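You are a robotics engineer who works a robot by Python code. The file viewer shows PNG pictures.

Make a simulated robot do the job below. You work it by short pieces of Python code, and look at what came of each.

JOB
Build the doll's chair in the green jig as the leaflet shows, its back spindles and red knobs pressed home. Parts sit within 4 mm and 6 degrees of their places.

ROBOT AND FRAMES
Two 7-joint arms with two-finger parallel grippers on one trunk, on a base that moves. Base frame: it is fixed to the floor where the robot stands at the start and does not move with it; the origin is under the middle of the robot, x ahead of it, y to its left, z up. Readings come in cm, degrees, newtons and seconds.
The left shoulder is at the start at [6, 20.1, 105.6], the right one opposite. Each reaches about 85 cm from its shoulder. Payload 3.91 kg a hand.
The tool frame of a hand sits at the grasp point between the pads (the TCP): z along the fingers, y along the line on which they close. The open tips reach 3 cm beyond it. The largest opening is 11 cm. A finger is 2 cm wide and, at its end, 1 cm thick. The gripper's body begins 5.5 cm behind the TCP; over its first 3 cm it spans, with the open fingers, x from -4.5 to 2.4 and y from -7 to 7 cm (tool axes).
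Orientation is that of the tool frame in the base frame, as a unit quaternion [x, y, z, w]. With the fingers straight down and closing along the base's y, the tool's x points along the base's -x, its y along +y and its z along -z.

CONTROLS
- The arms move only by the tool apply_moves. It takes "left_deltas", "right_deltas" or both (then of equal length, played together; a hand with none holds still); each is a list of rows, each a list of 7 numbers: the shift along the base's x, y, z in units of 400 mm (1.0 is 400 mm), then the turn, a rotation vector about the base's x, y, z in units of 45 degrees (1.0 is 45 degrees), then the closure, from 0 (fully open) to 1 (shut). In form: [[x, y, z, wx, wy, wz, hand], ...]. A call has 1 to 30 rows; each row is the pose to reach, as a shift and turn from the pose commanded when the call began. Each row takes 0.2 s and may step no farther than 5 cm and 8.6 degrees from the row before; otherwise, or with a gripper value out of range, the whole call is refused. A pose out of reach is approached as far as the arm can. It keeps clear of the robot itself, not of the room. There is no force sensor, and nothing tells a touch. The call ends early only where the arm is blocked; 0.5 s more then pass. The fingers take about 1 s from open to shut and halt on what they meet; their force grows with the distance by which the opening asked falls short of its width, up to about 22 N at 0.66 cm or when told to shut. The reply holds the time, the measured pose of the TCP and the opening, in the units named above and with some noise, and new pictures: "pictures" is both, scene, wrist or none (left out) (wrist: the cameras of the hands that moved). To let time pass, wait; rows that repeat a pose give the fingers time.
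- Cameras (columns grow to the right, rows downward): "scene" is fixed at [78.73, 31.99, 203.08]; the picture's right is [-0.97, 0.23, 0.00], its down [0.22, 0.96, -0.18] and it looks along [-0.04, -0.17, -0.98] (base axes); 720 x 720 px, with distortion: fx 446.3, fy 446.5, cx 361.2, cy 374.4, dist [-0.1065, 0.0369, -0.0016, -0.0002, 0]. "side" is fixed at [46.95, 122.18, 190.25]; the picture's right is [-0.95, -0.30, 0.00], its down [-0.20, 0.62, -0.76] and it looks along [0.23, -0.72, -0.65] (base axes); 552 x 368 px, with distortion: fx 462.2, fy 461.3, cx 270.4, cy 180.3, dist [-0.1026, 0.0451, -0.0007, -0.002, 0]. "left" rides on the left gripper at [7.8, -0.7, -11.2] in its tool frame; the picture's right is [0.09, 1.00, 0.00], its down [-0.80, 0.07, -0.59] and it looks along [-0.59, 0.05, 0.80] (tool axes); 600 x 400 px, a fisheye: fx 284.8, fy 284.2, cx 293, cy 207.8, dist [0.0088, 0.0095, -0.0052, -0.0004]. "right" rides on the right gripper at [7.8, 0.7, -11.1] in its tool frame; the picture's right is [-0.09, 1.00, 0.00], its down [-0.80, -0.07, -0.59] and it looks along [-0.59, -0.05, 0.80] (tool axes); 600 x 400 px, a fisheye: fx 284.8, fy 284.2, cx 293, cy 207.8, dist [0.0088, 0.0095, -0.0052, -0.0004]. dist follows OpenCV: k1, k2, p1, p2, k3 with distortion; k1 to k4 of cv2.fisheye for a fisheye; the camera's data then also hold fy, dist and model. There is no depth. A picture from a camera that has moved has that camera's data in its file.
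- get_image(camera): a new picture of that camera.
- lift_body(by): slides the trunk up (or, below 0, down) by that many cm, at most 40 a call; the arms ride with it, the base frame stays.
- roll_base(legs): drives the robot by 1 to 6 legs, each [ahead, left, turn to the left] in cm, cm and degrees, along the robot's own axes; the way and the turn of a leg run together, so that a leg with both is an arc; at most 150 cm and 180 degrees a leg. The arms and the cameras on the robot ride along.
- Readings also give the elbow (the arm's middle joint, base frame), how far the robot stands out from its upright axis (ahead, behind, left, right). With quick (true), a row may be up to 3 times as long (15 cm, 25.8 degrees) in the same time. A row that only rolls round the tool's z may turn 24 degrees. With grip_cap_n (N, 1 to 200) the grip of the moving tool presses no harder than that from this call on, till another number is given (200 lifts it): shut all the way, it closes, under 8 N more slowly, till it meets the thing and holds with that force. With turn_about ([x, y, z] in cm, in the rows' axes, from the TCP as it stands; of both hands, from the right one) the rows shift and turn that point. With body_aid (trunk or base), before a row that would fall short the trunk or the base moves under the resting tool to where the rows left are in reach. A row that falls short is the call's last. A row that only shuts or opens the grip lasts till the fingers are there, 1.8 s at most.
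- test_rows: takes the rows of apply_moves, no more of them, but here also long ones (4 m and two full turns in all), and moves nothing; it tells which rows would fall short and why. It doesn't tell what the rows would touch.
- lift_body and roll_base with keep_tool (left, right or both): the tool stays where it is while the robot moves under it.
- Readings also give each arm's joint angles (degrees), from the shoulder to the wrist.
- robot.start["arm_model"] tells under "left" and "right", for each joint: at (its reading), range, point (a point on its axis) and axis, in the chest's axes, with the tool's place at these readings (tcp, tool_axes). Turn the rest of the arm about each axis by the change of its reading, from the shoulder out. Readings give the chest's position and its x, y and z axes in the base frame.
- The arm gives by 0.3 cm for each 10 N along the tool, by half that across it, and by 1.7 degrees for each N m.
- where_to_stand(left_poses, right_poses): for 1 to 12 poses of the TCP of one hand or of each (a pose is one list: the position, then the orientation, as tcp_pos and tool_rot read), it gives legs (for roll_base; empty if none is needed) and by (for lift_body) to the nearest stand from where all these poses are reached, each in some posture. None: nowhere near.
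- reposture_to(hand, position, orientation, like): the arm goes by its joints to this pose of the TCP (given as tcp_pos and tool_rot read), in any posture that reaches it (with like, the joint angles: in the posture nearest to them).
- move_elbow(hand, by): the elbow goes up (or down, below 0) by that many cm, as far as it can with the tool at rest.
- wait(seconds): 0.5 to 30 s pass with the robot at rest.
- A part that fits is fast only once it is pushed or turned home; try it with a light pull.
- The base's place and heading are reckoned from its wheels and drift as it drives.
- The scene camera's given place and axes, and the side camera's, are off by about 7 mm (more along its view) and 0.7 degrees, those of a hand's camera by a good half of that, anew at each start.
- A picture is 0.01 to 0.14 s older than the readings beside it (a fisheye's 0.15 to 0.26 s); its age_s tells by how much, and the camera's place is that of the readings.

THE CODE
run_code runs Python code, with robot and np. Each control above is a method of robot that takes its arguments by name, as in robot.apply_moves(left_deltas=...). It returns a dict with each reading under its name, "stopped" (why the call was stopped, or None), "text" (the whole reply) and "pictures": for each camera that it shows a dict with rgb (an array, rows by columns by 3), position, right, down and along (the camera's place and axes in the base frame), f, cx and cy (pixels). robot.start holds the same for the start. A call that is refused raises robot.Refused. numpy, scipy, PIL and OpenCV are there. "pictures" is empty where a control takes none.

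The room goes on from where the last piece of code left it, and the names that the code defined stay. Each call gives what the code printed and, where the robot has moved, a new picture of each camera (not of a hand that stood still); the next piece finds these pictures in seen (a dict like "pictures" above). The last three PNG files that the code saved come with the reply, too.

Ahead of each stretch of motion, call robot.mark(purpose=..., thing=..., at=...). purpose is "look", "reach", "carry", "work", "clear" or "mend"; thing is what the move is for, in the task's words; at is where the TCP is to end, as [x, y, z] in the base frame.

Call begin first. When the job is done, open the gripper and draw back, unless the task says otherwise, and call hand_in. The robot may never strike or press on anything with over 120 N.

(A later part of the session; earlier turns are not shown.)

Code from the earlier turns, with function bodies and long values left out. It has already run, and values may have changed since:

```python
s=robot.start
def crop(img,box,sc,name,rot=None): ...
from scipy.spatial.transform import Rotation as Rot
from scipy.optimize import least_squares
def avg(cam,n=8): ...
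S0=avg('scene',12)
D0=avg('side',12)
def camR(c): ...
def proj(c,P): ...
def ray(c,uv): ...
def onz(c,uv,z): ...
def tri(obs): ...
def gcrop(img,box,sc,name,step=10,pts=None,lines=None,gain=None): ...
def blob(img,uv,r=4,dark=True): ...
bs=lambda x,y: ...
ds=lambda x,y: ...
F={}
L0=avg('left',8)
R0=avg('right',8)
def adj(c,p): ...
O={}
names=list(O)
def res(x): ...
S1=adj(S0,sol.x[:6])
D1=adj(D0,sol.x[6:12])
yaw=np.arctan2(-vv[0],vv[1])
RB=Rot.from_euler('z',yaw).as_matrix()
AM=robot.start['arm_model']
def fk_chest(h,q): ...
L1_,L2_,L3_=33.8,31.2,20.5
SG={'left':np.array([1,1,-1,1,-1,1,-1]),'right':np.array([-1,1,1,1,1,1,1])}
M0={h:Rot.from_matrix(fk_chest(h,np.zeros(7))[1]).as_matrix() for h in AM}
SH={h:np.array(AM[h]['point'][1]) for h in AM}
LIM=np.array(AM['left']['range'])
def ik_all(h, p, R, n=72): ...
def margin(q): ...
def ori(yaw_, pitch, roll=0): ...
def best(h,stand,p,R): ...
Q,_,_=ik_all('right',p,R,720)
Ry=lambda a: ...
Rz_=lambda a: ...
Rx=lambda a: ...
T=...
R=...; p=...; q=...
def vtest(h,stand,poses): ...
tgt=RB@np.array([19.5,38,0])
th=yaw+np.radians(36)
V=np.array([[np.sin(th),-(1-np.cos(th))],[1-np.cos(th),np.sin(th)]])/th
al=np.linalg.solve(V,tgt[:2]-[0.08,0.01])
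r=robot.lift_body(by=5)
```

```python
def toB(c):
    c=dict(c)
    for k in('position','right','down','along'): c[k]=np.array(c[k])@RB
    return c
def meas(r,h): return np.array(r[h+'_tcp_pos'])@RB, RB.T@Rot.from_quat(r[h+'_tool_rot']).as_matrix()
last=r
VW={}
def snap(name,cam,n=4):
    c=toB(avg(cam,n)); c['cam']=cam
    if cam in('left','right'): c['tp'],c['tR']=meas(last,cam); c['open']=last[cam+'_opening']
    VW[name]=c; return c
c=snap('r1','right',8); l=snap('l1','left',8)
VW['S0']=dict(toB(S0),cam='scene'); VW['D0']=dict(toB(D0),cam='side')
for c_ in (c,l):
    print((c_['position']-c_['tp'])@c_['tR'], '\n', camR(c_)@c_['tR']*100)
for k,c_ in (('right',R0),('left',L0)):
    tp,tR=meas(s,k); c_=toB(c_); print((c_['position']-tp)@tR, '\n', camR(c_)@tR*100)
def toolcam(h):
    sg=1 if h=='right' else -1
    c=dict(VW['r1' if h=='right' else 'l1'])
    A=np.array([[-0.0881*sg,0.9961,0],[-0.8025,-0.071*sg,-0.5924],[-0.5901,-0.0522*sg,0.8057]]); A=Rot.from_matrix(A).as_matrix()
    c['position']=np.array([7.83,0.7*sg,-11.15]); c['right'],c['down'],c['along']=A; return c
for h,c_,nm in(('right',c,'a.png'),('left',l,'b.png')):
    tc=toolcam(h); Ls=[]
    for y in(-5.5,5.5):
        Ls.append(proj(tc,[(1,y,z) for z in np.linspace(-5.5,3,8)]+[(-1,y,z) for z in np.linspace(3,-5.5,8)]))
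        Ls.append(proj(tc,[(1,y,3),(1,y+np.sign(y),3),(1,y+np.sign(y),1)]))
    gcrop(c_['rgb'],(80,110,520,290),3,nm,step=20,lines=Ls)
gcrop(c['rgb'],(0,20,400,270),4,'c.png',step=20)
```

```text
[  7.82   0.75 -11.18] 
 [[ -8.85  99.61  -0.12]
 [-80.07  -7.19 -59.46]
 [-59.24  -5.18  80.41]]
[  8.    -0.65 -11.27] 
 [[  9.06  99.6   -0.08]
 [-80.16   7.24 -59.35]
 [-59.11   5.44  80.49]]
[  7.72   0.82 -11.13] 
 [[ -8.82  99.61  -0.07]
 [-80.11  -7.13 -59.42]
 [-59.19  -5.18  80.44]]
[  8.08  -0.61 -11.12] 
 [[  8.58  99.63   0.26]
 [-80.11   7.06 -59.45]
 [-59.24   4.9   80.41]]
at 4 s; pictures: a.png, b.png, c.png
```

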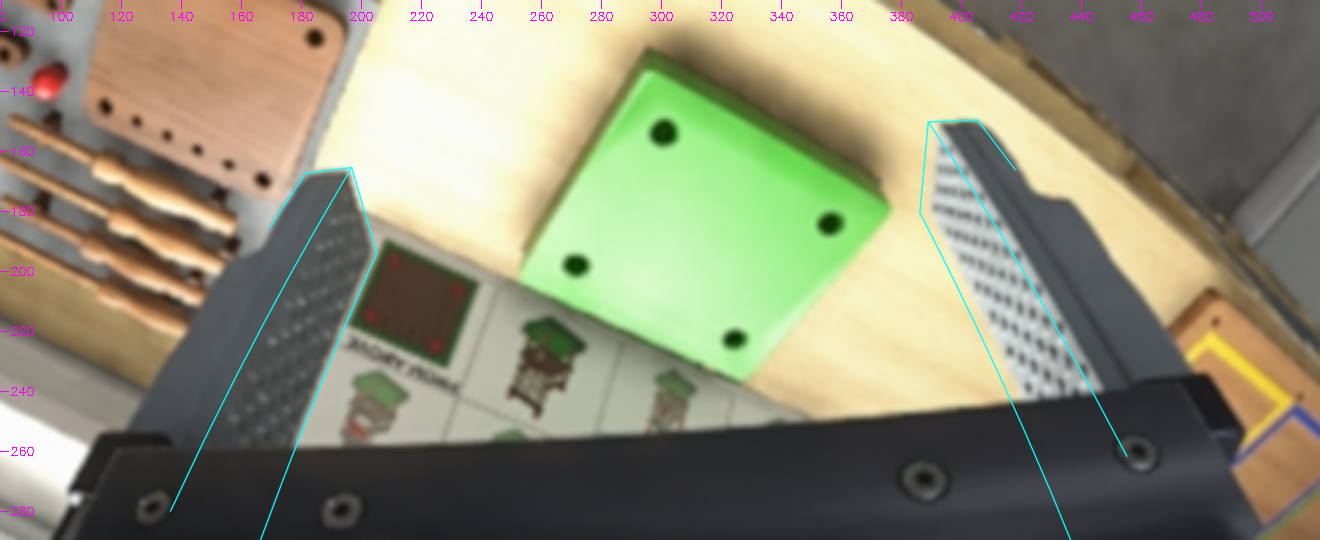

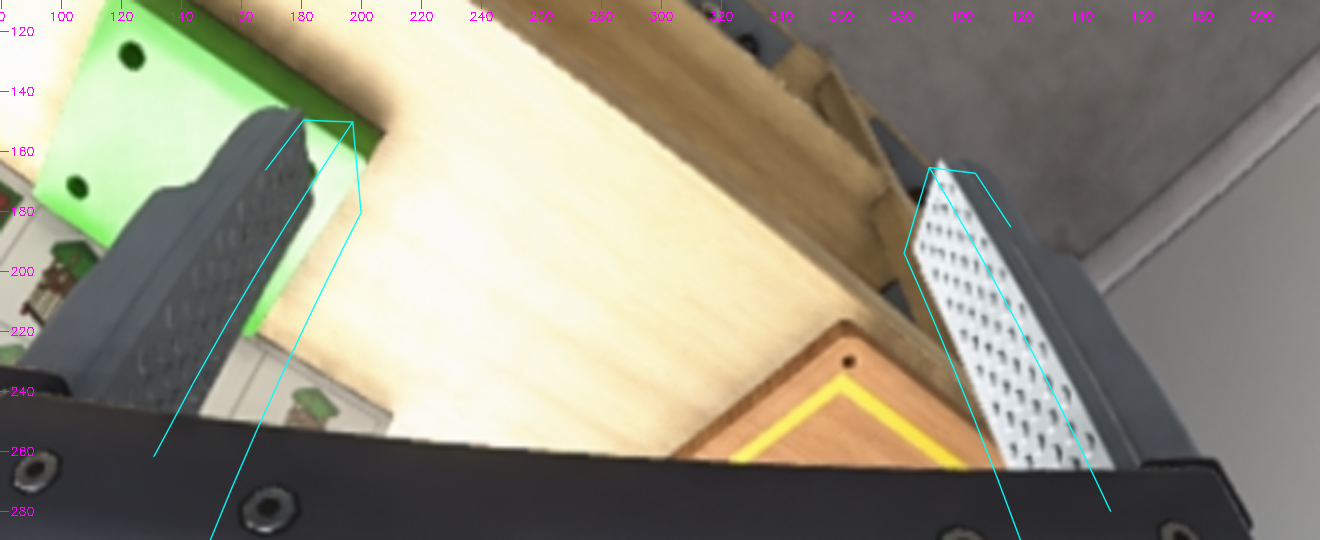

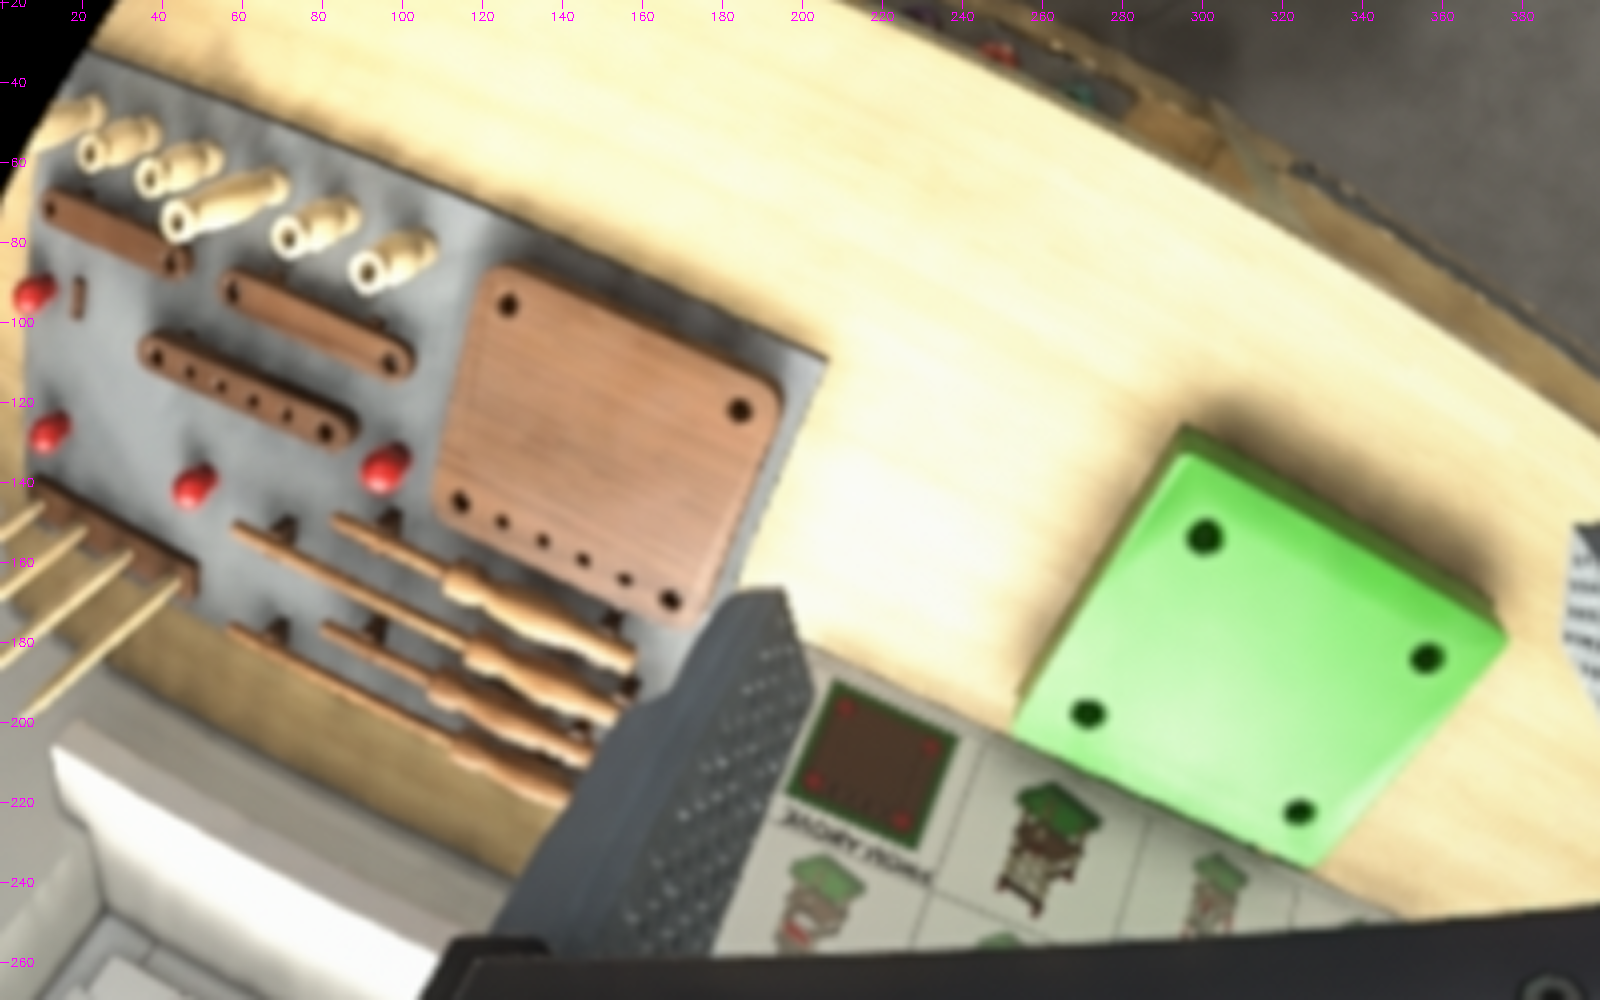

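```python
from scipy.spatial.transform import Slerp
CMD={}
for h in('left','right'):
    p,R=meas(last,h); c_=VW['r1' if h=='right' else 'l1']; tc=toolcam(h)
    R2=camR(c_).T@np.linalg.inv(camR(tc).T); R2=Rot.from_matrix([R,R2]).mean().as_matrix()
    CMD[h]=[(p+c_['position']-R2@tc['position'])/2,R2,0.0]
LOG=[]
clo=lambda w: float(np.clip(1-w/11.0,0,1))
def rv(A,B): return Rot.from_matrix(A@B.T).as_rotvec(degrees=True)
def plan(h,wps,vmax=4.4,wmax=7.8,blend=3.0,ease=True,n=None):
    """wps: list of (p,R,closure); smooth path through them, rows eased at both ends"""
    P=[np.array(CMD[h][0])]; Rs=[CMD[h][1]]; G=[CMD[h][2]]
    for w in wps:
        P.append(np.array(w[0],float)); Rs.append(Rs[-1] if len(w)<2 or w[1] is None else w[1]); G.append(G[-1] if len(w)<3 or w[2] is None else w[2])
    P=np.array(P); RR=Rot.from_matrix(np.array(Rs))
    seg=np.array([max(np.linalg.norm(P[i+1]-P[i])/vmax,np.linalg.norm(rv(Rs[i+1],Rs[i]))/wmax,1e-3) for i in range(len(P)-1)])
    t=np.r_[0,np.cumsum(seg)]; Tt=t[-1]; sl=Slerp(t,RR)
    ramp=1.0 if ease else 0.0
    N=n or int(np.ceil(Tt+ramp-1e-6)); N=max(N,1)
    w=np.ones(N)
    if ease and N>=2: w[0]=w[-1]=0.5
    ts=np.cumsum(w)/w.sum()*Tt; out=[]
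    for x in ts:
        x=min(x,Tt); hw=min(blend/vmax,x,Tt-x); xs=np.clip(np.linspace(x-hw,x+hw,9),0,Tt)
        p=np.array([np.interp(xs,t,P[:,k]).mean() for k in range(3)]); R=sl(xs).mean().as_matrix()
        out.append((p,R,float(np.interp(x,t,G))))
    return out
def torows(h,poses,base=None):
    p0,R0_=(base or CMD[h])[:2]
    return [[float(v) for v in list(RB@(p-p0)/40)+list(RB@rv(R,R0_)/45)+[g]] for p,R,g in poses]
def test(h,poses):
    k=max(1,int(np.ceil(len(poses)/30))); ps=poses[::-1][::k][::-1]
    return robot.test_rows(**{h+'_deltas':torows(h,ps)})['text']
def report(h):
    p,R=meas(last,h); e=p-CMD[h][0]; er=rv(R,CMD[h][1])
    print(h,'t',last['clock'],'tcp',p,'err',e,er,'open',last[h+'_opening'],'q',last[h+'_joint angles'],'stopped',last['stopped'])
    return e,er
def run(h,poses,other=None,**kw):
    global last
    o='left' if h=='right' else 'right'
    for i in range(0,len(poses),30):
        ps=poses[i:i+30]; a={h+'_deltas':torows(h,ps)}
        if other: a[o+'_deltas']=torows(o,other[i:i+30])
        last=robot.apply_moves(**a,**kw)
        CMD[h]=list(ps[-1])
        if other: CMD[o]=list(other[i:i+30][-1])
        if last['stopped']: print('STOPPED',last['text']); break
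    e,er=report(h); LOG.append((h,CMD[h][0].copy(),CMD[h][1].copy(),e,er,last[h+'_joint angles']))
    if other: report(o)
    return not last['stopped']
def mark(purpose,thing,p): robot.mark(purpose=purpose,thing=thing,at=[float(round(x,1)) for x in RB@np.array(p)])
def go(h,wps,purpose=None,thing=None,cap=None,**kw):
    ps=plan(h,wps,**kw); t=test(h,ps)
    if 'every row' not in t: print('NOT RUN:',t); return False
    if purpose: mark(purpose,thing,ps[-1][0])
    return run(h,ps,**({'grip_cap_n':cap} if cap else {}))
def snap(name,cam,n=4):
    c=toB(avg(cam,n)); c['cam']=cam
    if cam in('left','right'):
        c['tp'],c['tR']=meas(last,cam); c['open']=last[cam+'_opening']; c['cp'],c['cR']=CMD[cam][0].copy(),CMD[cam][1].copy()
    VW[name]=c; return c
for k,h in(('r1','right'),('l1','left')): VW[k]['cp'],VW[k]['cR']=CMD[h][0].copy(),CMD[h][1].copy()
print(CMD)
# the far long leg as the scene camera shows it
S1b=toB(S1); D1b=toB(D1)
for n,pts in dict(L1=[(248,319.3),(249.6,383.5),(251.4,428)],L3=[(276.2,317),(278.5,382),(280.9,426)],L2=[(263,345),(264.1,375.4),(265.8,419)],L4=[(292.1,343),(293.4,373.2),(295.8,417)]).items():
    print(n,onz(S1b,pts,89.4).round(2).tolist())
Rg=Ry(-8)@ori(90,55,180); g=np.array([99,27.6,89.4]); ph=g-Rg[:,2]*(1.7+8)
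ps=plan('right',[((80,32,113),None),(ph,Rg,clo(3.8))]); print(len(ps),ph,test('right',plan('right',[(ph,Rg,clo(3.8)),(g-1.7*Rg[:,2],Rg)])))
```

```text
{'left': [array([ 42.97,  75.48, 121.72]), array([[-0.81, -0.59, -0.  ],
       [-0.59,  0.81, -0.  ],
       [ 0.  ,  0.  , -1.  ]]), 0.0], 'right': [array([ 55.33,  50.01, 124.37]), array([[-0.81, -0.59, -0.  ],
       [-0.59,  0.81, -0.  ],
       [ 0.  , -0.  , -1.  ]]), 0.0]}
L1 [[99.01, 9.7, 89.4], [99.05, 26.8, 89.4], [98.97, 38.19, 89.4]]
L3 [[91.53, 9.63, 89.4], [91.59, 26.93, 89.4], [91.46, 38.18, 89.4]]
L2 [[95.25, 16.93, 89.4], [95.23, 24.96, 89.4], [95.22, 36.16, 89.4]]
L4 [[87.64, 16.95, 89.4], [87.66, 24.91, 89.4], [87.59, 36.16, 89.4]]
17 [97.89 22.04 97.27] every row is in reach
at 4 s; pictures: scene, side
```

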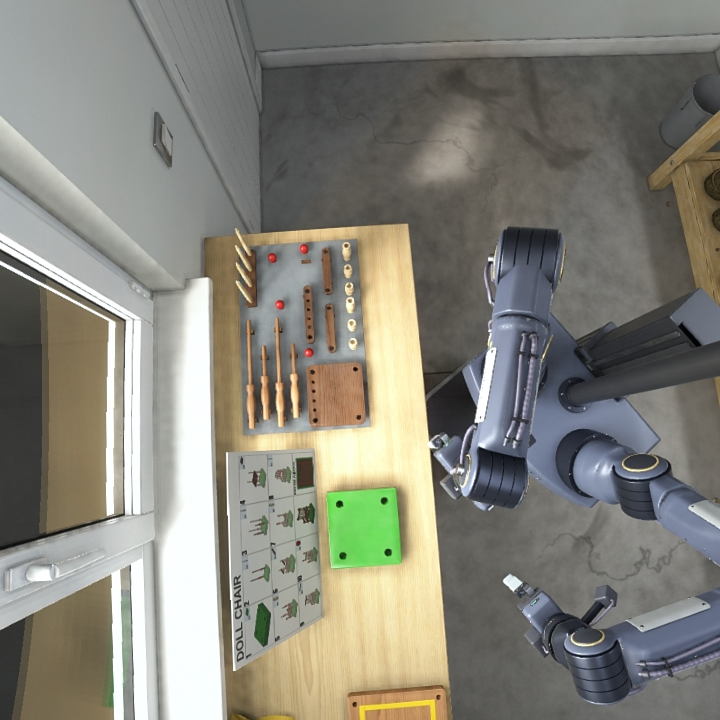

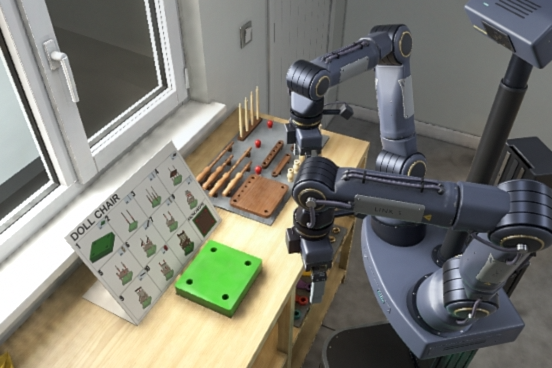

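```python
OB={}
for n in names:
    OB[n]={}
    for k,uv in O[n].items():
        if k in 'SD': OB[n][k+'0']=np.array(uv,float)
for n in ('white','yel','red','nut'): del OB[n]
def ob(view,**kw):
    for n,uv in kw.items(): OB.setdefault(n,{})[view]=np.array(uv,float)
im=VW['r1']['rgb']
ob('r1',jFR=blob(im,(300.5,153.5),6),jFL=blob(im,(356.3,184),6),jBR=blob(im,(271.3,197.7),6),jBL=blob(im,(324.3,222.3),6),
   sFR=blob(im,(126.3,95.5),4),sFL=blob(im,(184.2,122),4),sBR=blob(im,(114.4,144.6),4),sBL=blob(im,(167,169),4),
   t6=blob(im,(91,87.3),3),t5=blob(im,(71.3,78.8),3),t4=blob(im,(43.5,74.8),3),t3=blob(im,(37,64),3),t2=blob(im,(22,57.8),3),matFL=(206.3,109),sill=(12.5,206.7))
im=VW['l1']['rgb']
ob('l1',jFR=blob(im,(123.3,128),6),jBR=blob(im,(105.3,172),5))
gcrop(VW['l1']['rgb'],(0,30,230,300),5,'a.png',step=20)
gcrop(VW['r1']['rgb'],(170,145,220,210),14,'b.png',step=5)
gcrop(VW['r1']['rgb'],(375,135,425,200),14,'c.png',step=5)
```

```text
at 4 s; pictures: a.png, b.png, c.png
```

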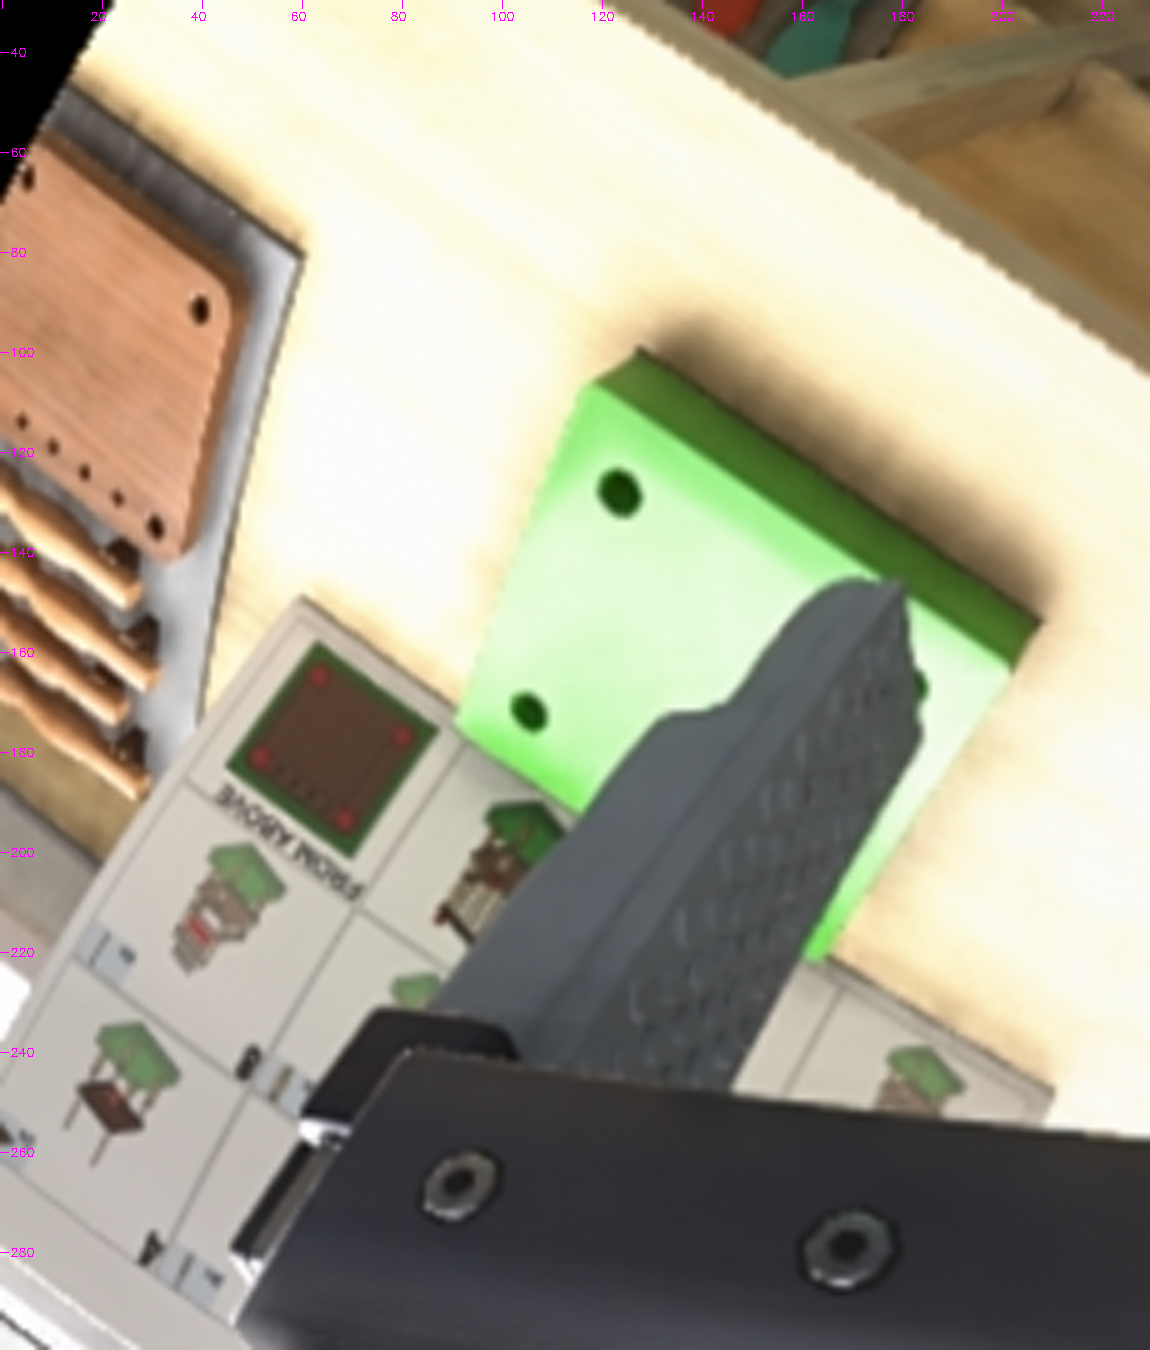

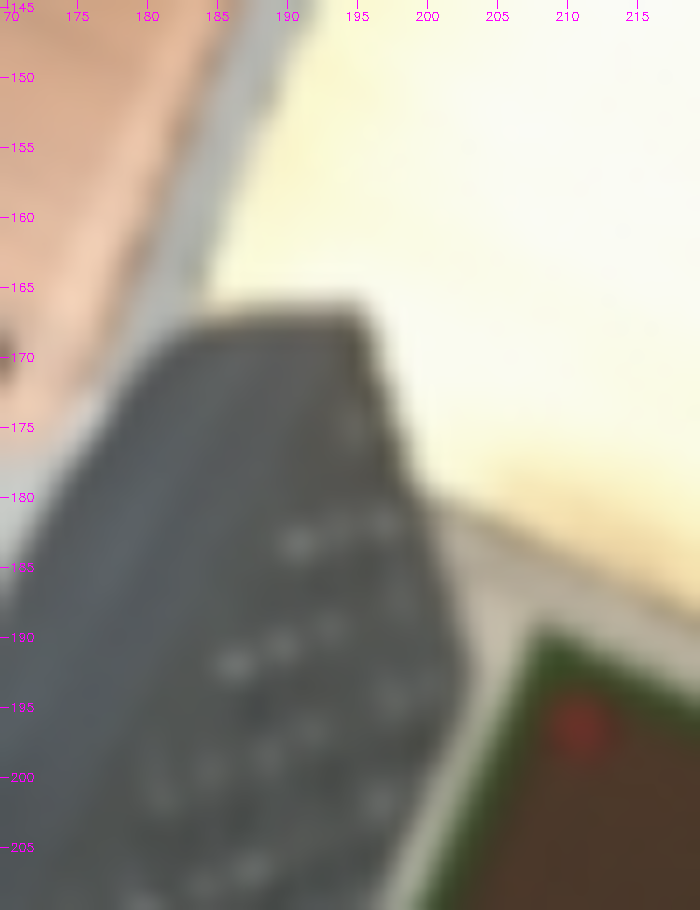

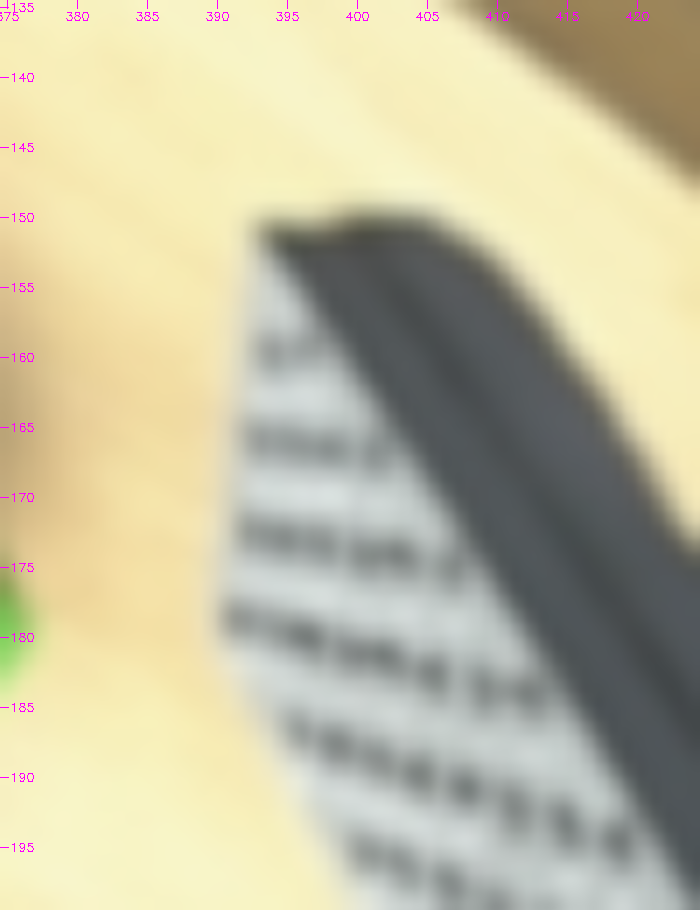

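```python
im=VW['l1']['rgb']
ob('l1',sFL=blob(im,(39.5,91.5),4),sBL=blob(im,(30.5,134.7),3),sFR=blob(im,(5,65),2),matFL=(60.5,80.7),lfBR=(60.3,148.5),lfBL=(210.5,247.7))
TOOLOB={'right':dict(f=[(195.8,166.2),(203.4,193.3),(392.3,150.3),(389.6,180.5)],s=[(130.3,278.6),(193.4,279.5),(387.8,269.3),(458.7,260.3)]),
        'left':dict(f=[(180,145.2),(184,176.5),(393,162.5),(384.3,191.5)],s=[(91.5,266.3),(169.3,279),(401.7,293),(473.7,290)])}
for h,v in(('right','r1'),('left','l1')):
    TOOLOB[h]['s']=[blob(VW[v]['rgb'],u,4) for u in TOOLOB[h]['s']]; print(TOOLOB[h]['s'])
FTIP=np.array([(1,-5.5,3),(-1,-5.5,3),(1,5.5,3),(-1,5.5,3)])
TC0={h:toolcam(h) for h in('left','right')}
def toolpose(v):
    h=v['cam']; tc=TC0[h]; R2=camR(v).T@np.linalg.inv(camR(tc).T); R2=Rot.from_matrix(R2).as_matrix(); p2=v['position']-R2@tc['position']
    if v.get('contact'): return (p2+v['tp'])/2,Rot.from_matrix([R2,v['tR']]).mean().as_matrix()
    return (p2+v['tp'])/2,Rot.from_matrix([R2,v['tR']]).mean().as_matrix()
def mount(h,m): return adj(TC0[h],m)
def place_cam(tc,p,R):
    c=dict(tc); c['position']=p+R@tc['position']
    for k in('right','down','along'): c[k]=R@tc[k]
    return c
def dpose(p,R,d): return p+d[:3],Rot.from_rotvec(np.radians(d[3:])).as_matrix()@R
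CAL=dict(right=np.zeros(6),left=np.zeros(6),scene=np.zeros(6),side=np.zeros(6),scr=np.array([2.4,2.8,4.8,-6.3]))
DV={}; PT={}
def cam(name):
    v=VW[name]
    if v['cam'] in('scene','side'): c=adj(v,CAL[v['cam']])
    else:
        c=place_cam(mount(v['cam'],CAL[v['cam']]),*tool(name)); c['rgb']=v['rgb']
    return c
def tool(name): return dpose(*toolpose(VW[name]),DV.get(name,np.zeros(6)))
def BA(verbose=True,sp=0.1,sr=0.2):
    pn=[n for n in OB if len(OB[n])>=2]; vn=sorted({v for n in pn for v in OB[n]}); hv=[v for v in vn if VW[v]['cam'] in('left','right')]
    for n in pn:
        if n not in PT: PT[n]=tri([(cam(v),uv) for v,uv in OB[n].items()])[0]
    TP={v:toolpose(VW[v]) for v in hv}
    idx={v:[i for i,n in enumerate(pn) if v in OB[n]] for v in vn}; uvs={v:np.array([OB[pn[i]][v] for i in idx[v]]) for v in vn}
    wt={v:np.array([1/SIG.get(pn[i],0.4) for i in idx[v]])[:,None] for v in vn}
    ck=['right','left','scene','side']; n0=28+6*len(hv)
    x0=np.r_[np.concatenate([CAL[k] for k in ck]),CAL['scr'],np.concatenate([DV.get(v,np.zeros(6)) for v in hv]),np.concatenate([PT[n] for n in pn])]
    sg=np.array(([.5,.4,.7]+[.4]*3)*2+([1.2]*3+[.7]*3)*2)
    def res(x,show=False):
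        C={k:x[6*i:6*i+6] for i,k in enumerate(ck)}; P=x[n0:].reshape(-1,3); r=[x[:24]/sg,x[28:n0]/np.tile([sp]*3+[sr]*3,len(hv))]
        MT={h:mount(h,C[h]) for h in('left','right')}; a,y1,y2,z=x[24:28]
        for h in MT:
            e=proj(MT[h],FTIP)-TOOLOB[h]['f']; e2=proj(MT[h],[(a,-y2,z),(a,-y1,z),(a,y1,z),(a,y2,z)])-TOOLOB[h]['s']; r+=[e.ravel()/1.0,e2.ravel()/0.4]
            if show: print(h,'tips',e.ravel(),'screws',e2.ravel())
        r.append([(a-2.4)/0.1])
        for v in vn:
            k=VW[v]['cam']
            if v in hv: j=28+6*hv.index(v); c=place_cam(MT[k],*dpose(*TP[v],x[j:j+6]))
            else: c=adj(VW[v],C[k])
            e=proj(c,P[idx[v]])-uvs[v]; r.append((e*wt[v]).ravel())
            if show: print(v,len(e),'rms %.2f'%np.sqrt((e**2).mean()),x[j:j+6] if v in hv else '',{pn[i]:e_.round(1).tolist() for i,e_ in zip(idx[v],e) if np.abs(e_).max()>1.0})
        for grp in LEVEL:
            z=np.array([P[pn.index(n),2] for n in grp if n in pn]); r.append((z-z.mean())/0.02)
        return np.concatenate(r)
    sol=least_squares(res,x0,loss='soft_l1',f_scale=2,max_nfev=40); x=sol.x
    for i,k in enumerate(ck): CAL[k]=x[6*i:6*i+6]
    CAL['scr']=x[24:28]
    for i,v in enumerate(hv): DV[v]=x[28+6*i:34+6*i]
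    for n,p in zip(pn,x[n0:].reshape(-1,3)): PT[n]=p
    if verbose: res(x,True); print(CAL)
SIG={n:1.0 for n in OB if n[0] in 'k' or n[:2] in('lf','ma','be','si')}
LEVEL=[['jBR','jFR','jBL','jFL'],['sBR','sFR','sBL','sFL'],['t2','t3','t5','t6'],['t1','t4']]
BA()
for n in PT: print(n,PT[n])
```

```text
[array([130.42, 278.71]), array([193.42, 279.63]), array([387.79, 269.11]), array([459.  , 259.91])]
[array([ 91.23, 266.13]), array([169.08, 278.75]), array([401.48, 292.34]), array([473.43, 289.27])]
left tips [ 0.65 -0.62  0.57  1.53  0.21 -1.26 -0.59  1.37] screws [-0.11  0.02  0.02  0.07  0.06 -0.06 -0.1  -0.06]
right tips [-0.03 -1.08  1.01  1.    0.49 -0.57  0.06  0.15] screws [-0.04 -0.04  0.01  0.09 -0.02 -0.03 -0.05 -0.  ]
D0 26 rms 0.26  {'sill': [1.0, -0.1]}
S0 26 rms 0.17  {}
l1 8 rms 0.13 [-0.03  0.   -0.01  0.01  0.09 -0.06] {}
r1 15 rms 0.08 [ 0.04 -0.01  0.02 -0.04 -0.1  -0.05] {}
{'right': array([-0.16, -0.12,  0.37, -0.05, -0.15, -0.05]), 'left': array([-0.9 ,  0.39,  1.33, -0.08, -0.08, -0.13]), 'scene': array([-0.44,  1.07, -1.4 ,  0.63,  0.08,  0.37]), 'side': array([-0.87, -0.25,  0.38,  0.29,  0.34, -0.27]), 'scr': array([ 2.38,  2.43,  4.44, -6.38])}
jBR [78.03 58.48 89.42]
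jFR [66.97 58.35 89.42]
jBL [77.87 70.92 89.42]
jFL [66.84 70.79 89.42]
sBR [83.26 25.04 88.68]
sFR [72.18 24.92 88.68]
sBL [83.04 37.46 88.68]
sFL [72.01 37.34 88.68]
t1 [72.7  -6.77 94.02]
t2 [72.62 -1.77 91.18]
t3 [72.56  3.3  91.18]
t4 [72.49  8.37 94.02]
t5 [72.43 13.37 91.18]
t6 [72.37 18.39 91.18]
k1 [93.04 -7.26 88.25]
k2 [84.29 -9.33 88.26]
k3 [91.27  6.26 88.33]
k4 [84.04 19.76 88.26]
matFR [ 69.71 -12.36  86.1 ]
matFL [69.14 39.66 85.67]
bench [ 54.96 -16.38  85.72]
lfTR [ 99.01  44.55 111.73]
lfTL [ 98.89  86.54 112.04]
lfBR [83.93 44.61 85.65]
lfBL [83.83 86.52 85.89]
sill [106.97   1.63  97.97]
at 4 s; pictures: none, as the robot has not moved
```

```python
LS=dict(L1=[(248,319.3),(249.6,383.5),(251.4,428)],L3=[(276.2,317),(278.5,382),(280.9,426)],L2=[(263,345),(264.1,375.4),(265.8,419)],L4=[(292.1,343),(293.4,373.2),(295.8,417)])
LR=dict(L1=(57,176.7),L3=(58,151),L2=(80.3,176),L4=(82.7,149))
for n in LS:
    P,e=tri([(cam('S0'),np.array(LS[n][0])),(cam('r1'),np.array(LR[n])),(cam('D0'),F[n+'t'][1])]); print(n,P,e,onz(cam('S0'),LS[n],88.2).round(2).tolist())
YB=0.7  # parts lie turned by this in the present frame
Rg=Rz_(YB)@Ry(-10)@ori(90,55,180); g=np.array([99.5,27.9,88.2]); pg=g-Rg[:,2]*1.7
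ph=pg+np.array([-1.2,-1,7])
go('right',[((82,32,112),Slerp([0,1],Rot.from_matrix([CMD['right'][1],Rg]))(0.7).as_matrix(),clo(6)),(ph,Rg,clo(3.8))],'reach','long leg')
c=snap('r2','right')
```

```text
L1 [99.75  9.92 88.16] [array([0.04, 0.08]), array([ 0.46, -0.55]), array([-0.19, -0.5 ])] [[99.76, 9.91, 88.2], [99.6, 27.14, 88.2], [99.39, 38.62, 88.2]]
L3 [92.23  9.74 88.07] [array([0.03, 0.08]), array([ 0.14, -0.35]), array([-0.15, -0.21])] [[92.21, 9.76, 88.2], [92.07, 27.18, 88.2], [91.82, 38.52, 88.2]]
L2 [95.87 17.14 88.21] [array([ 0.01, -0.04]), array([ 0.2 , -0.12]), array([-0.04, -0.14])] [[95.88, 17.15, 88.2], [95.77, 25.24, 88.2], [95.63, 36.53, 88.2]]
L4 [88.24 17.05 88.12] [array([-0.08, -0.04]), array([ 0.55, -0.33]), array([-0.04, -0.35])] [[88.21, 17.08, 88.2], [88.14, 25.11, 88.2], [87.93, 36.45, 88.2]]
right t 8.7 tcp [97.74 25.72 96.9 ] err [-0.33 -0.2   0.33] [-0.05  0.28 -0.29] open 3.8 q [42.5, 49.9, -2.8, 47.6, 25.8, 68.2, -113.2] stopped None
at 9 s; pictures: scene, right, side
```

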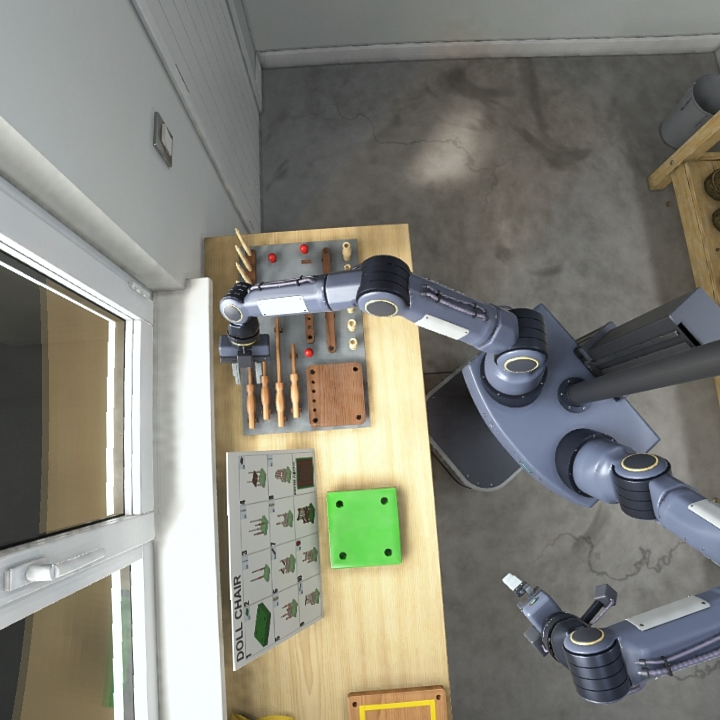

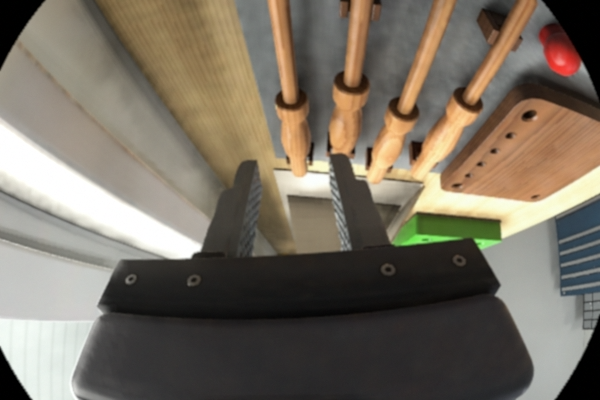

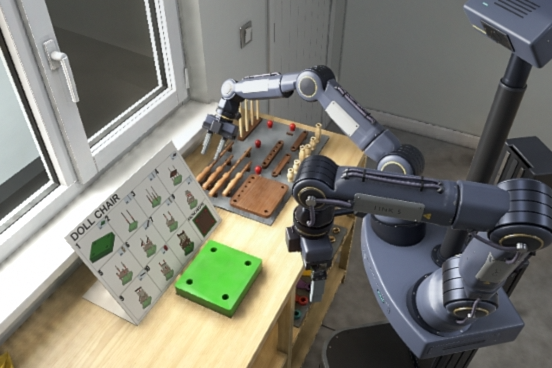

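```python
def poses(name):
    v=VW[name]; tc=TC0[v['cam']]; R2=Rot.from_matrix(camR(v).T@np.linalg.inv(camR(tc).T)).as_matrix(); p2=v['position']-R2@tc['position']
    print(name,'read-cmd',v['tp']-v['cp'],rv(v['tR'],v['cR']),'cam-cmd',p2-v['cp'],rv(R2,v['cR']))
poses('r2'); poses('r1')
c=cam('r2')
pp=proj(c,[PT[n] for n in('sBR','sFR','sBL','sFL','jBR','jFR','k4')]); print(pp)
Ls=[proj(c,np.linspace(*onz(cam('S0'),[LS[n][0],LS[n][2]],88.15),20)[5:]) for n in LS]
gcrop(c['rgb'],(250,0,490,200),6,'a.png',lines=Ls)
gcrop(c['rgb'],(390,0,600,260),5,'b.png',pts=pp)
```

```text
r2 read-cmd [-0.33 -0.2   0.33] [-0.05  0.28 -0.29] cam-cmd [-0.41 -0.19  0.39] [-0.06  0.29 -0.25]
r1 read-cmd [ 0.01 -0.03 -0.02] [-0.07  0.05  0.01] cam-cmd [0.   0.04 0.03] [ 0.07 -0.05 -0.01]
[[525.48 103.45]
 [613.29 136.01]
 [455.47 178.45]
 [535.04 190.33]
 [426.05 236.29]
 [480.22 240.26]
 [557.82  40.59]]
at 9 s; pictures: a.png, b.png
```

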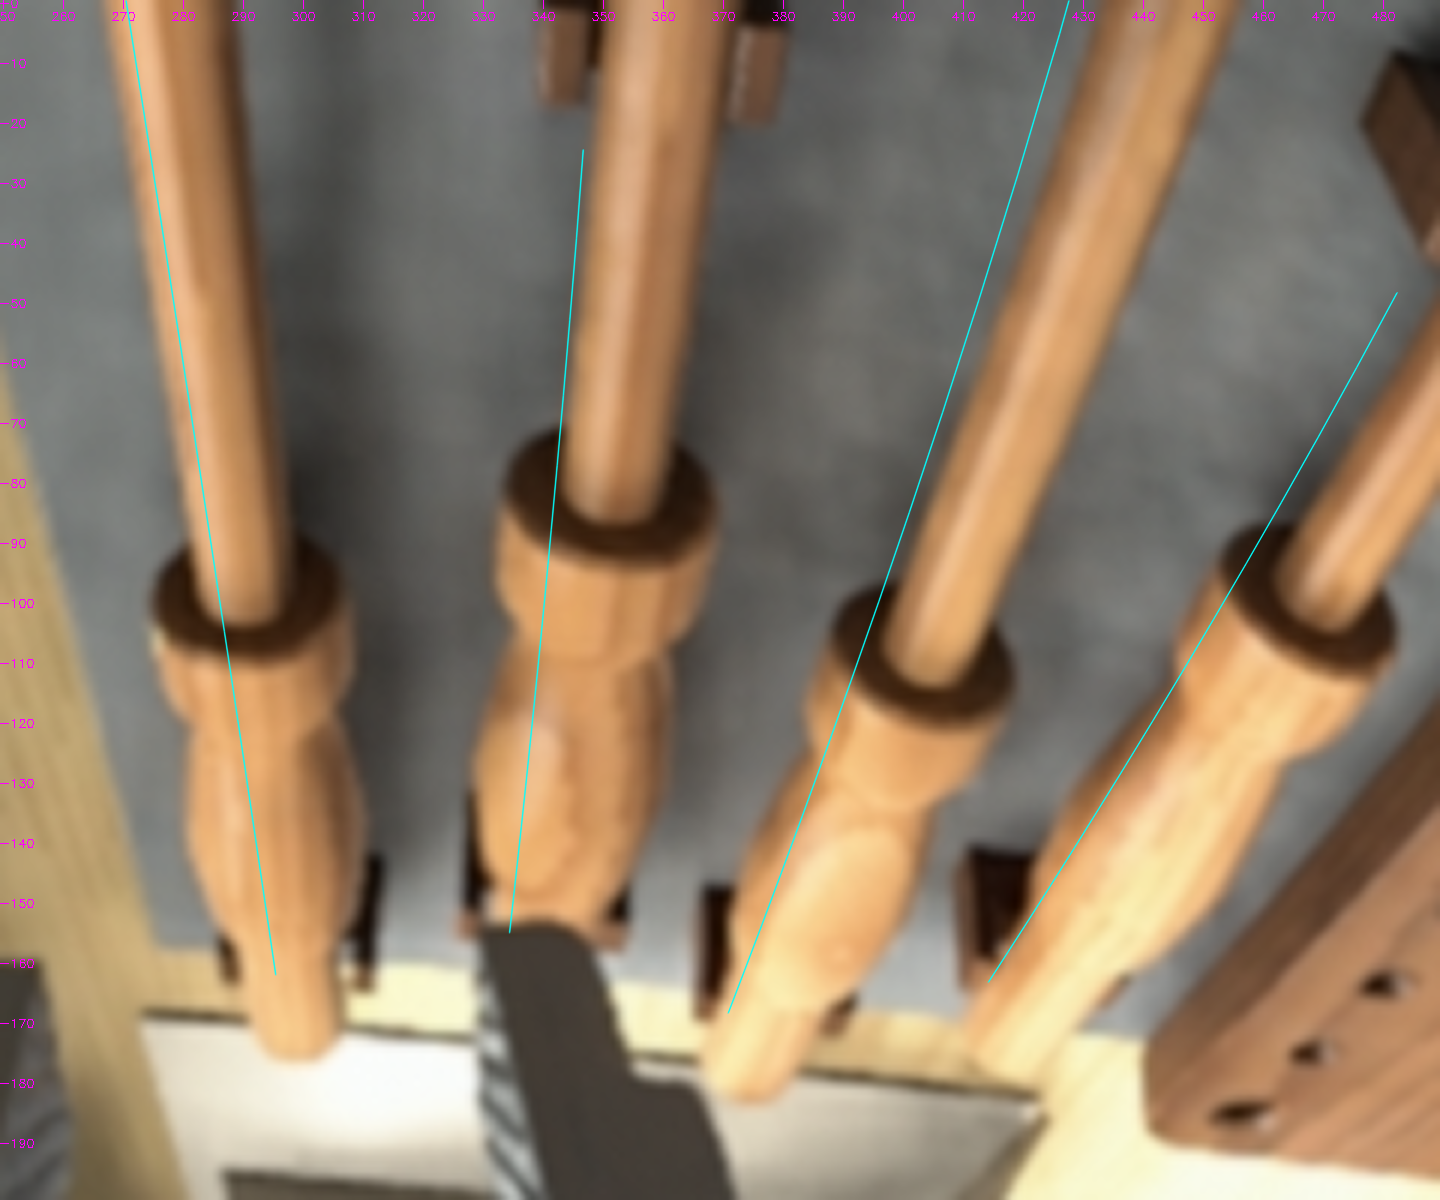

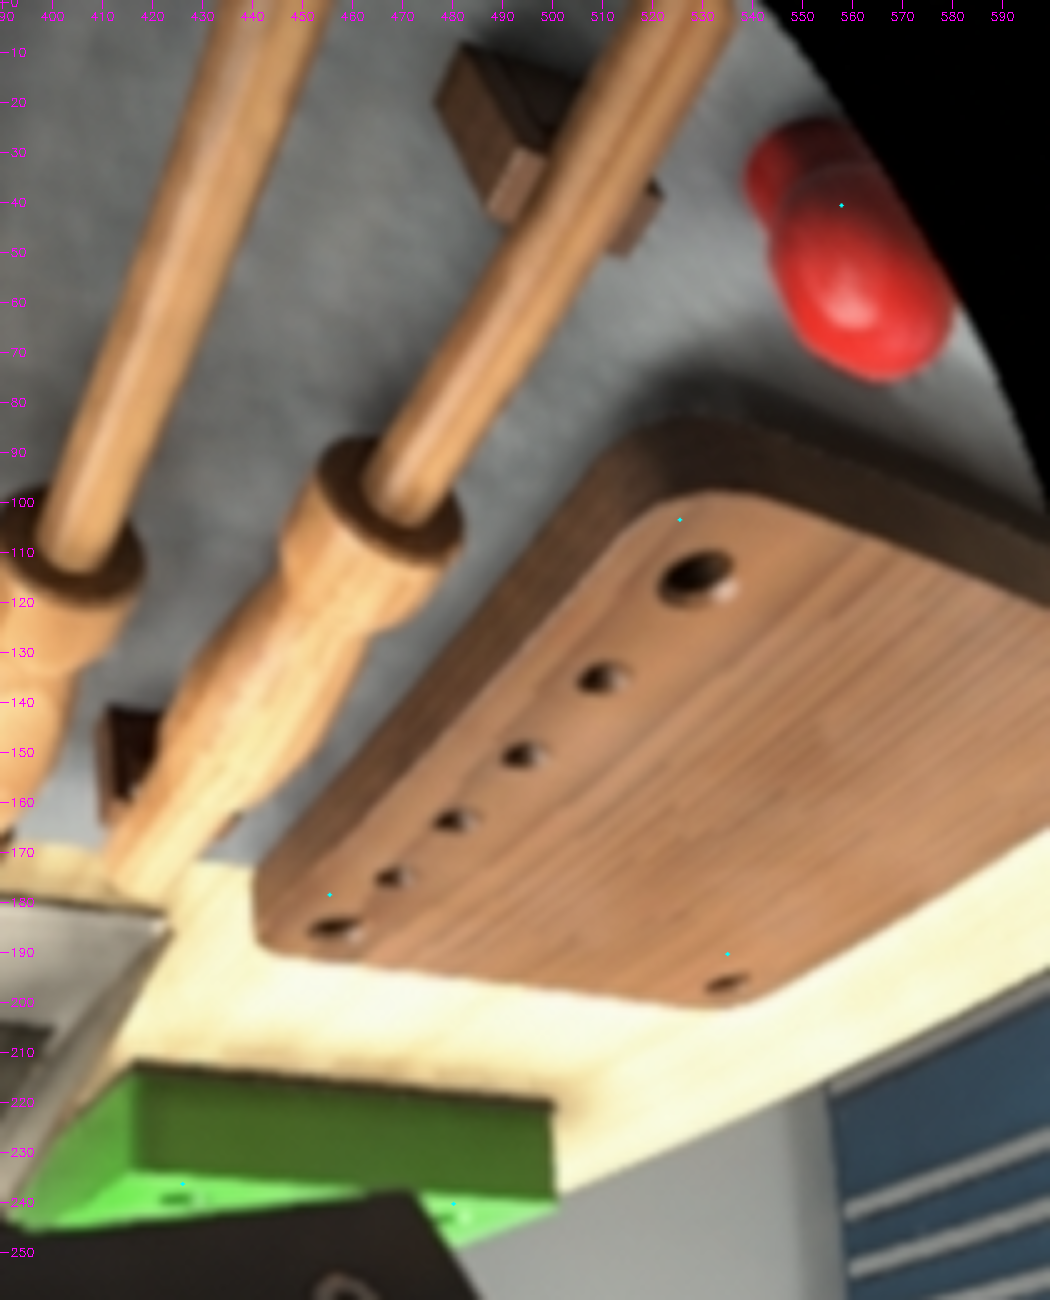

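```python
ob('r2',sBR=(528.8,115.2),sBL=(457,185.2),sFL=(535,196.3),jBR=(426.8,239.3),cL1=(290.2,98.5),cL2=(351,82.5),cL3=(403.3,108.7),cL4=(467.3,99.7))
for n in LS:
    ob('S0',**{'c'+n:LS[n][1],'t'+n:LS[n][0]}); ob('r1',**{'t'+n:LR[n]}); ob('D0',**{'t'+n:F[n+'t'][1]}); SIG['t'+n]=0.8; SIG['c'+n]=0.6
LEVEL.append(['cL1','cL2','cL3','cL4','tL1','tL2','tL3','tL4'])
BA(sp=0.2,sr=0.25)
for n in PT: print(n,PT[n])
```

```text
left tips [ 0.77 -0.65  0.7   1.46  0.27 -1.3  -0.54  1.3 ] screws [-0.09 -0.01  0.01  0.05  0.04 -0.04 -0.08 -0.03]
right tips [-0.07 -1.03  0.96  1.01  0.33 -0.48 -0.12  0.2 ] screws [-0.06 -0.03  0.03  0.1  -0.   -0.04 -0.07 -0.02]
D0 30 rms 0.28  {'sill': [1.1, 0.2]}
S0 34 rms 0.18  {}
l1 8 rms 0.14 [-0.03 -0.04  0.02 -0.07  0.01 -0.05] {}
r1 19 rms 0.11 [ 0.06  0.09  0.12 -0.06 -0.09 -0.04] {}
r2 8 rms 0.07 [ 0.01 -0.06 -0.09  0.06  0.06  0.04] {}
{'right': array([-0.13, -0.13,  0.37, -0.08, -0.21, -0.08]), 'left': array([-0.88,  0.39,  1.34, -0.06, -0.18, -0.12]), 'scene': array([-0.39,  1.02, -1.94,  0.74,  0.21,  0.33]), 'side': array([-1.03, -0.73, -0.21,  0.25,  0.12, -0.28]), 'scr': array([ 2.38,  2.44,  4.45, -6.37])}
jBR [77.79 58.5  89.92]
jFR [66.83 58.39 89.92]
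jBL [77.64 70.84 89.92]
jFL [66.7  70.72 89.92]
sBR [82.91 25.35 89.24]
sFR [71.97 25.26 89.24]
sBL [82.75 37.67 89.23]
sFL [71.82 37.58 89.24]
t1 [72.46 -6.05 94.58]
t2 [72.38 -1.1  91.76]
t3 [72.32  3.91 91.76]
t4 [72.25  8.92 94.58]
t5 [72.2  13.87 91.76]
t6 [72.14 18.83 91.76]
k1 [92.53 -6.41 89.1 ]
k2 [83.89 -8.49 89.04]
k3 [90.8  6.9 89.1]
k4 [83.69 20.2  88.93]
matFR [ 69.48 -11.52  86.82]
matFL [68.97 39.87 86.24]
bench [ 54.9  -15.54  86.36]
lfTR [ 98.56  44.65 112.1 ]
lfTL [ 98.54  86.27 112.29]
lfBR [83.62 44.78 86.27]
lfBL [83.56 86.3  86.44]
sill [106.33   2.28  98.55]
cL1 [99.01 27.59 89.04]
cL2 [95.27 25.68 89.04]
cL3 [91.6  27.55 89.04]
cL4 [87.8  25.58 89.04]
tL1 [99.15 10.55 89.04]
tL3 [91.65 10.44 89.04]
tL2 [95.31 17.67 89.04]
tL4 [87.74 17.61 89.04]
at 9 s; pictures: none, as the robot has not moved
```

```python
def onplane(c,uv,p0,n):
    v=ray(c,uv); t=((np.array(p0)-c['position'])@n)/(v@n); return c['position']+v*t[:,None]
tc=mount('right',CAL['right'])
print('finger profile',onplane(tc,[(392.3,150.3),(404,149.5),(410,152.5),(424,174.5),(436,176),(450,197),(470,234)],(1,0,0),np.array([1.,0,0])))
def boxpts(lo,hi,st=0.7):
    g=[np.linspace(a,b,max(2,int(np.ceil((b-a)/st))+1)) for a,b in zip(lo,hi)]
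    P=np.stack(np.meshgrid(*g,indexing='ij'),-1).reshape(-1,3)
    return P[((np.abs(P-lo)<1e-6)|(np.abs(P-hi)<1e-6)).any(1)]
def handpts(w,h='right'):
    o={}; F_=[]
    for sg in(1,-1):
        for lo,hi in(((-1,w/2,0.9),(1,w/2+1.0,3)),((-1,w/2,-4.5),(1,w/2+1.6,0.9)),((-1.3,w/2,-6),(1.3,w/2+1.7,-4.5))):
            F_.append(boxpts(np.array(lo),np.array(hi),0.4)*[1,sg,1])
    o['finger']=(np.vstack(F_),0)
    o['body']=(np.vstack([boxpts(np.array((-2.4,-5.4,-11.5)),np.array((2.4,5.4,-5.5)),0.8),boxpts(np.array((-4.6,-2.2,-13)),np.array((-2.4,2.2,-5.5)),0.8)]),0)
    o['wrist']=(np.array([(0,0,z) for z in np.arange(-14,-21,-1.)]),4.4)
    sy=0.7 if h=='right' else -0.7
    o['cam']=(np.array([(8.5,sy,-12.1)]),2.4); o['brk']=(np.array([(x,sy,-13.3) for x in np.arange(3,8,0.7)]),1.2)
    return o
def sd_box(P,lo,hi,R=None,c=None):
    if R is not None: P=(P-c)@R
    q=np.maximum(np.array(lo)-P,P-np.array(hi)); return np.linalg.norm(np.maximum(q,0),axis=1)+np.minimum(q.max(1),0)
def sd_cyl(P,a,b,r):
    a=np.array(a,float); d=np.array(b,float)-a; L=np.linalg.norm(d); d/=L; t=(P-a)@d; rr=np.linalg.norm(P-a-t[:,None]*d,axis=1)-r; hh=np.maximum(-t,t-L)
    return np.hypot(np.maximum(rr,0),np.maximum(hh,0))+np.minimum(np.maximum(rr,hh),0)
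OBS={}
OBS['bench']=lambda P:sd_box(P,(54.5,-16,0),(112,200,86.3))
OBS['mat']=lambda P:sd_box(P,(69,-12,86),(102,40,86.7))
OBS['sill']=lambda P:sd_box(P,(106.2,2,94),(130,200,98.7))
OBS['wall']=lambda P:sd_box(P,(111,-100,0),(130,2,250))
_a=np.degrees(np.arctan2(15,25.9)); OBS['leaflet']=lambda P:sd_box(P,(0,0,0),(0.5,41.8,30.1),Ry(_a),np.array([83.6,44.6,86.3]))
OBS['jig']=lambda P:sd_box(P,(63.7,55.3,86),(80.8,73.9,89.95))
OBS['seat']=lambda P:sd_box(P,(70.3,23.7,87.9),(84.4,39.2,89.25))
def setcyl(n,*segs): OBS[n]=lambda P,segs=segs:np.min([sd_cyl(P,*s_) for s_ in segs],0)
for n in LS:
    t_,c_=PT['t'+n],PT['c'+n]; d=np.array([-0.009,1,0]); setcyl(n,(t_,c_,0.5),(c_,c_+11.3*d,1.15))
for i in range(4): p=np.array([98.5-0.04*i,-8.3+4.55*i,86.5]); setcyl('p%d'%(i+1),(p,p+[0,0,17],0.6))
for i in range(1,7): p=PT['t%d'%i]; setcyl('t%d'%i,(p*[1,1,0]+[0,0,86.5],p,1.15))
for i in range(1,5): p=PT['k%d'%i]; setcyl('k%d'%i,(p*[1,1,0]+[0,0,86.5],p*[1,1,0]+[0,0,90],1.15))
HELD={'right':None,'left':None}
def clear(h,poses,skip=(),w=None,top=5,held='auto'):
    out={}; pv=CMD[h]; held=HELD[h] if isinstance(held,str) else held
    for i,(p,R,g) in enumerate(poses):
        for f in(0.5,1):
            pp=pv[0]+(p-pv[0])*f; RR=Rot.from_rotvec(np.radians(rv(R,pv[1]))*f).as_matrix()@pv[1]
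            H=handpts(w if w is not None else 11*(1-(pv[2]+(g-pv[2])*f)),h)
            if held is not None: H['held']=held
            for k,(P,r_) in H.items():
                Q=P@RR.T+pp
                for n,fn in OBS.items():
                    if n in skip or (k,n) in skip: continue
                    d=(fn(Q)-r_).min()
                    if d<out.get((k,n),(99,))[0]: out[(k,n)]=(d,i)
        pv=(p,R,g)
    print('clear:',[(k,round(v[0],2),v[1]) for k,v in sorted(out.items(),key=lambda kv:kv[1][0])[:top]],'rows',len(poses))
def rebase(name):
    h=VW[name]['cam']; p,R=tool(name); CMD[h][0]=p; CMD[h][1]=R
rebase('r2')
dl=PT['cL1']-PT['tL1']; dl/=np.linalg.norm(dl); YB=np.degrees(np.arctan2(-dl[0],dl[1])); print(YB)
Rg=Rz_(YB)@Ry(-10)@ori(90,55,180); g=PT['cL1']-2.3*dl; pg=g-Rg[:,2]*1.6
up=Ry(-10)@np.array([0,0,1.])
ps=plan('right',[(pg+3*up,Rg,clo(2.4)),(pg,Rg)],vmax=2.5,blend=1); clear('right',ps,top=8); print(pg,CMD['right'][0])
```

```text
finger profile [[ 1.    5.46  2.94]
 [ 1.    6.17  2.99]
 [ 1.    6.39  2.59]
 [ 1.    6.25  0.21]
 [ 1.    6.82  0.03]
 [ 1.    6.73 -1.73]
 [ 1.    6.49 -4.09]]
0.4575625990266812
clear: [(('finger', 'L2'), np.float64(0.0), 3), (('finger', 'mat'), np.float64(0.27), 3), (('finger', 'bench'), np.float64(0.67), 3), (('finger', 'L1'), np.float64(0.68), 3), (('cam', 'p4'), np.float64(2.21), 3), (('body', 'sill'), np.float64(2.58), 3), (('body', 'L3'), np.float64(3.2), 3), (('brk', 'p4'), np.float64(3.26), 3)] rows 4
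[98.81 24.37 90.33] [97.71 25.67 96.84]
at 9 s; pictures: none, as the robot has not moved
```

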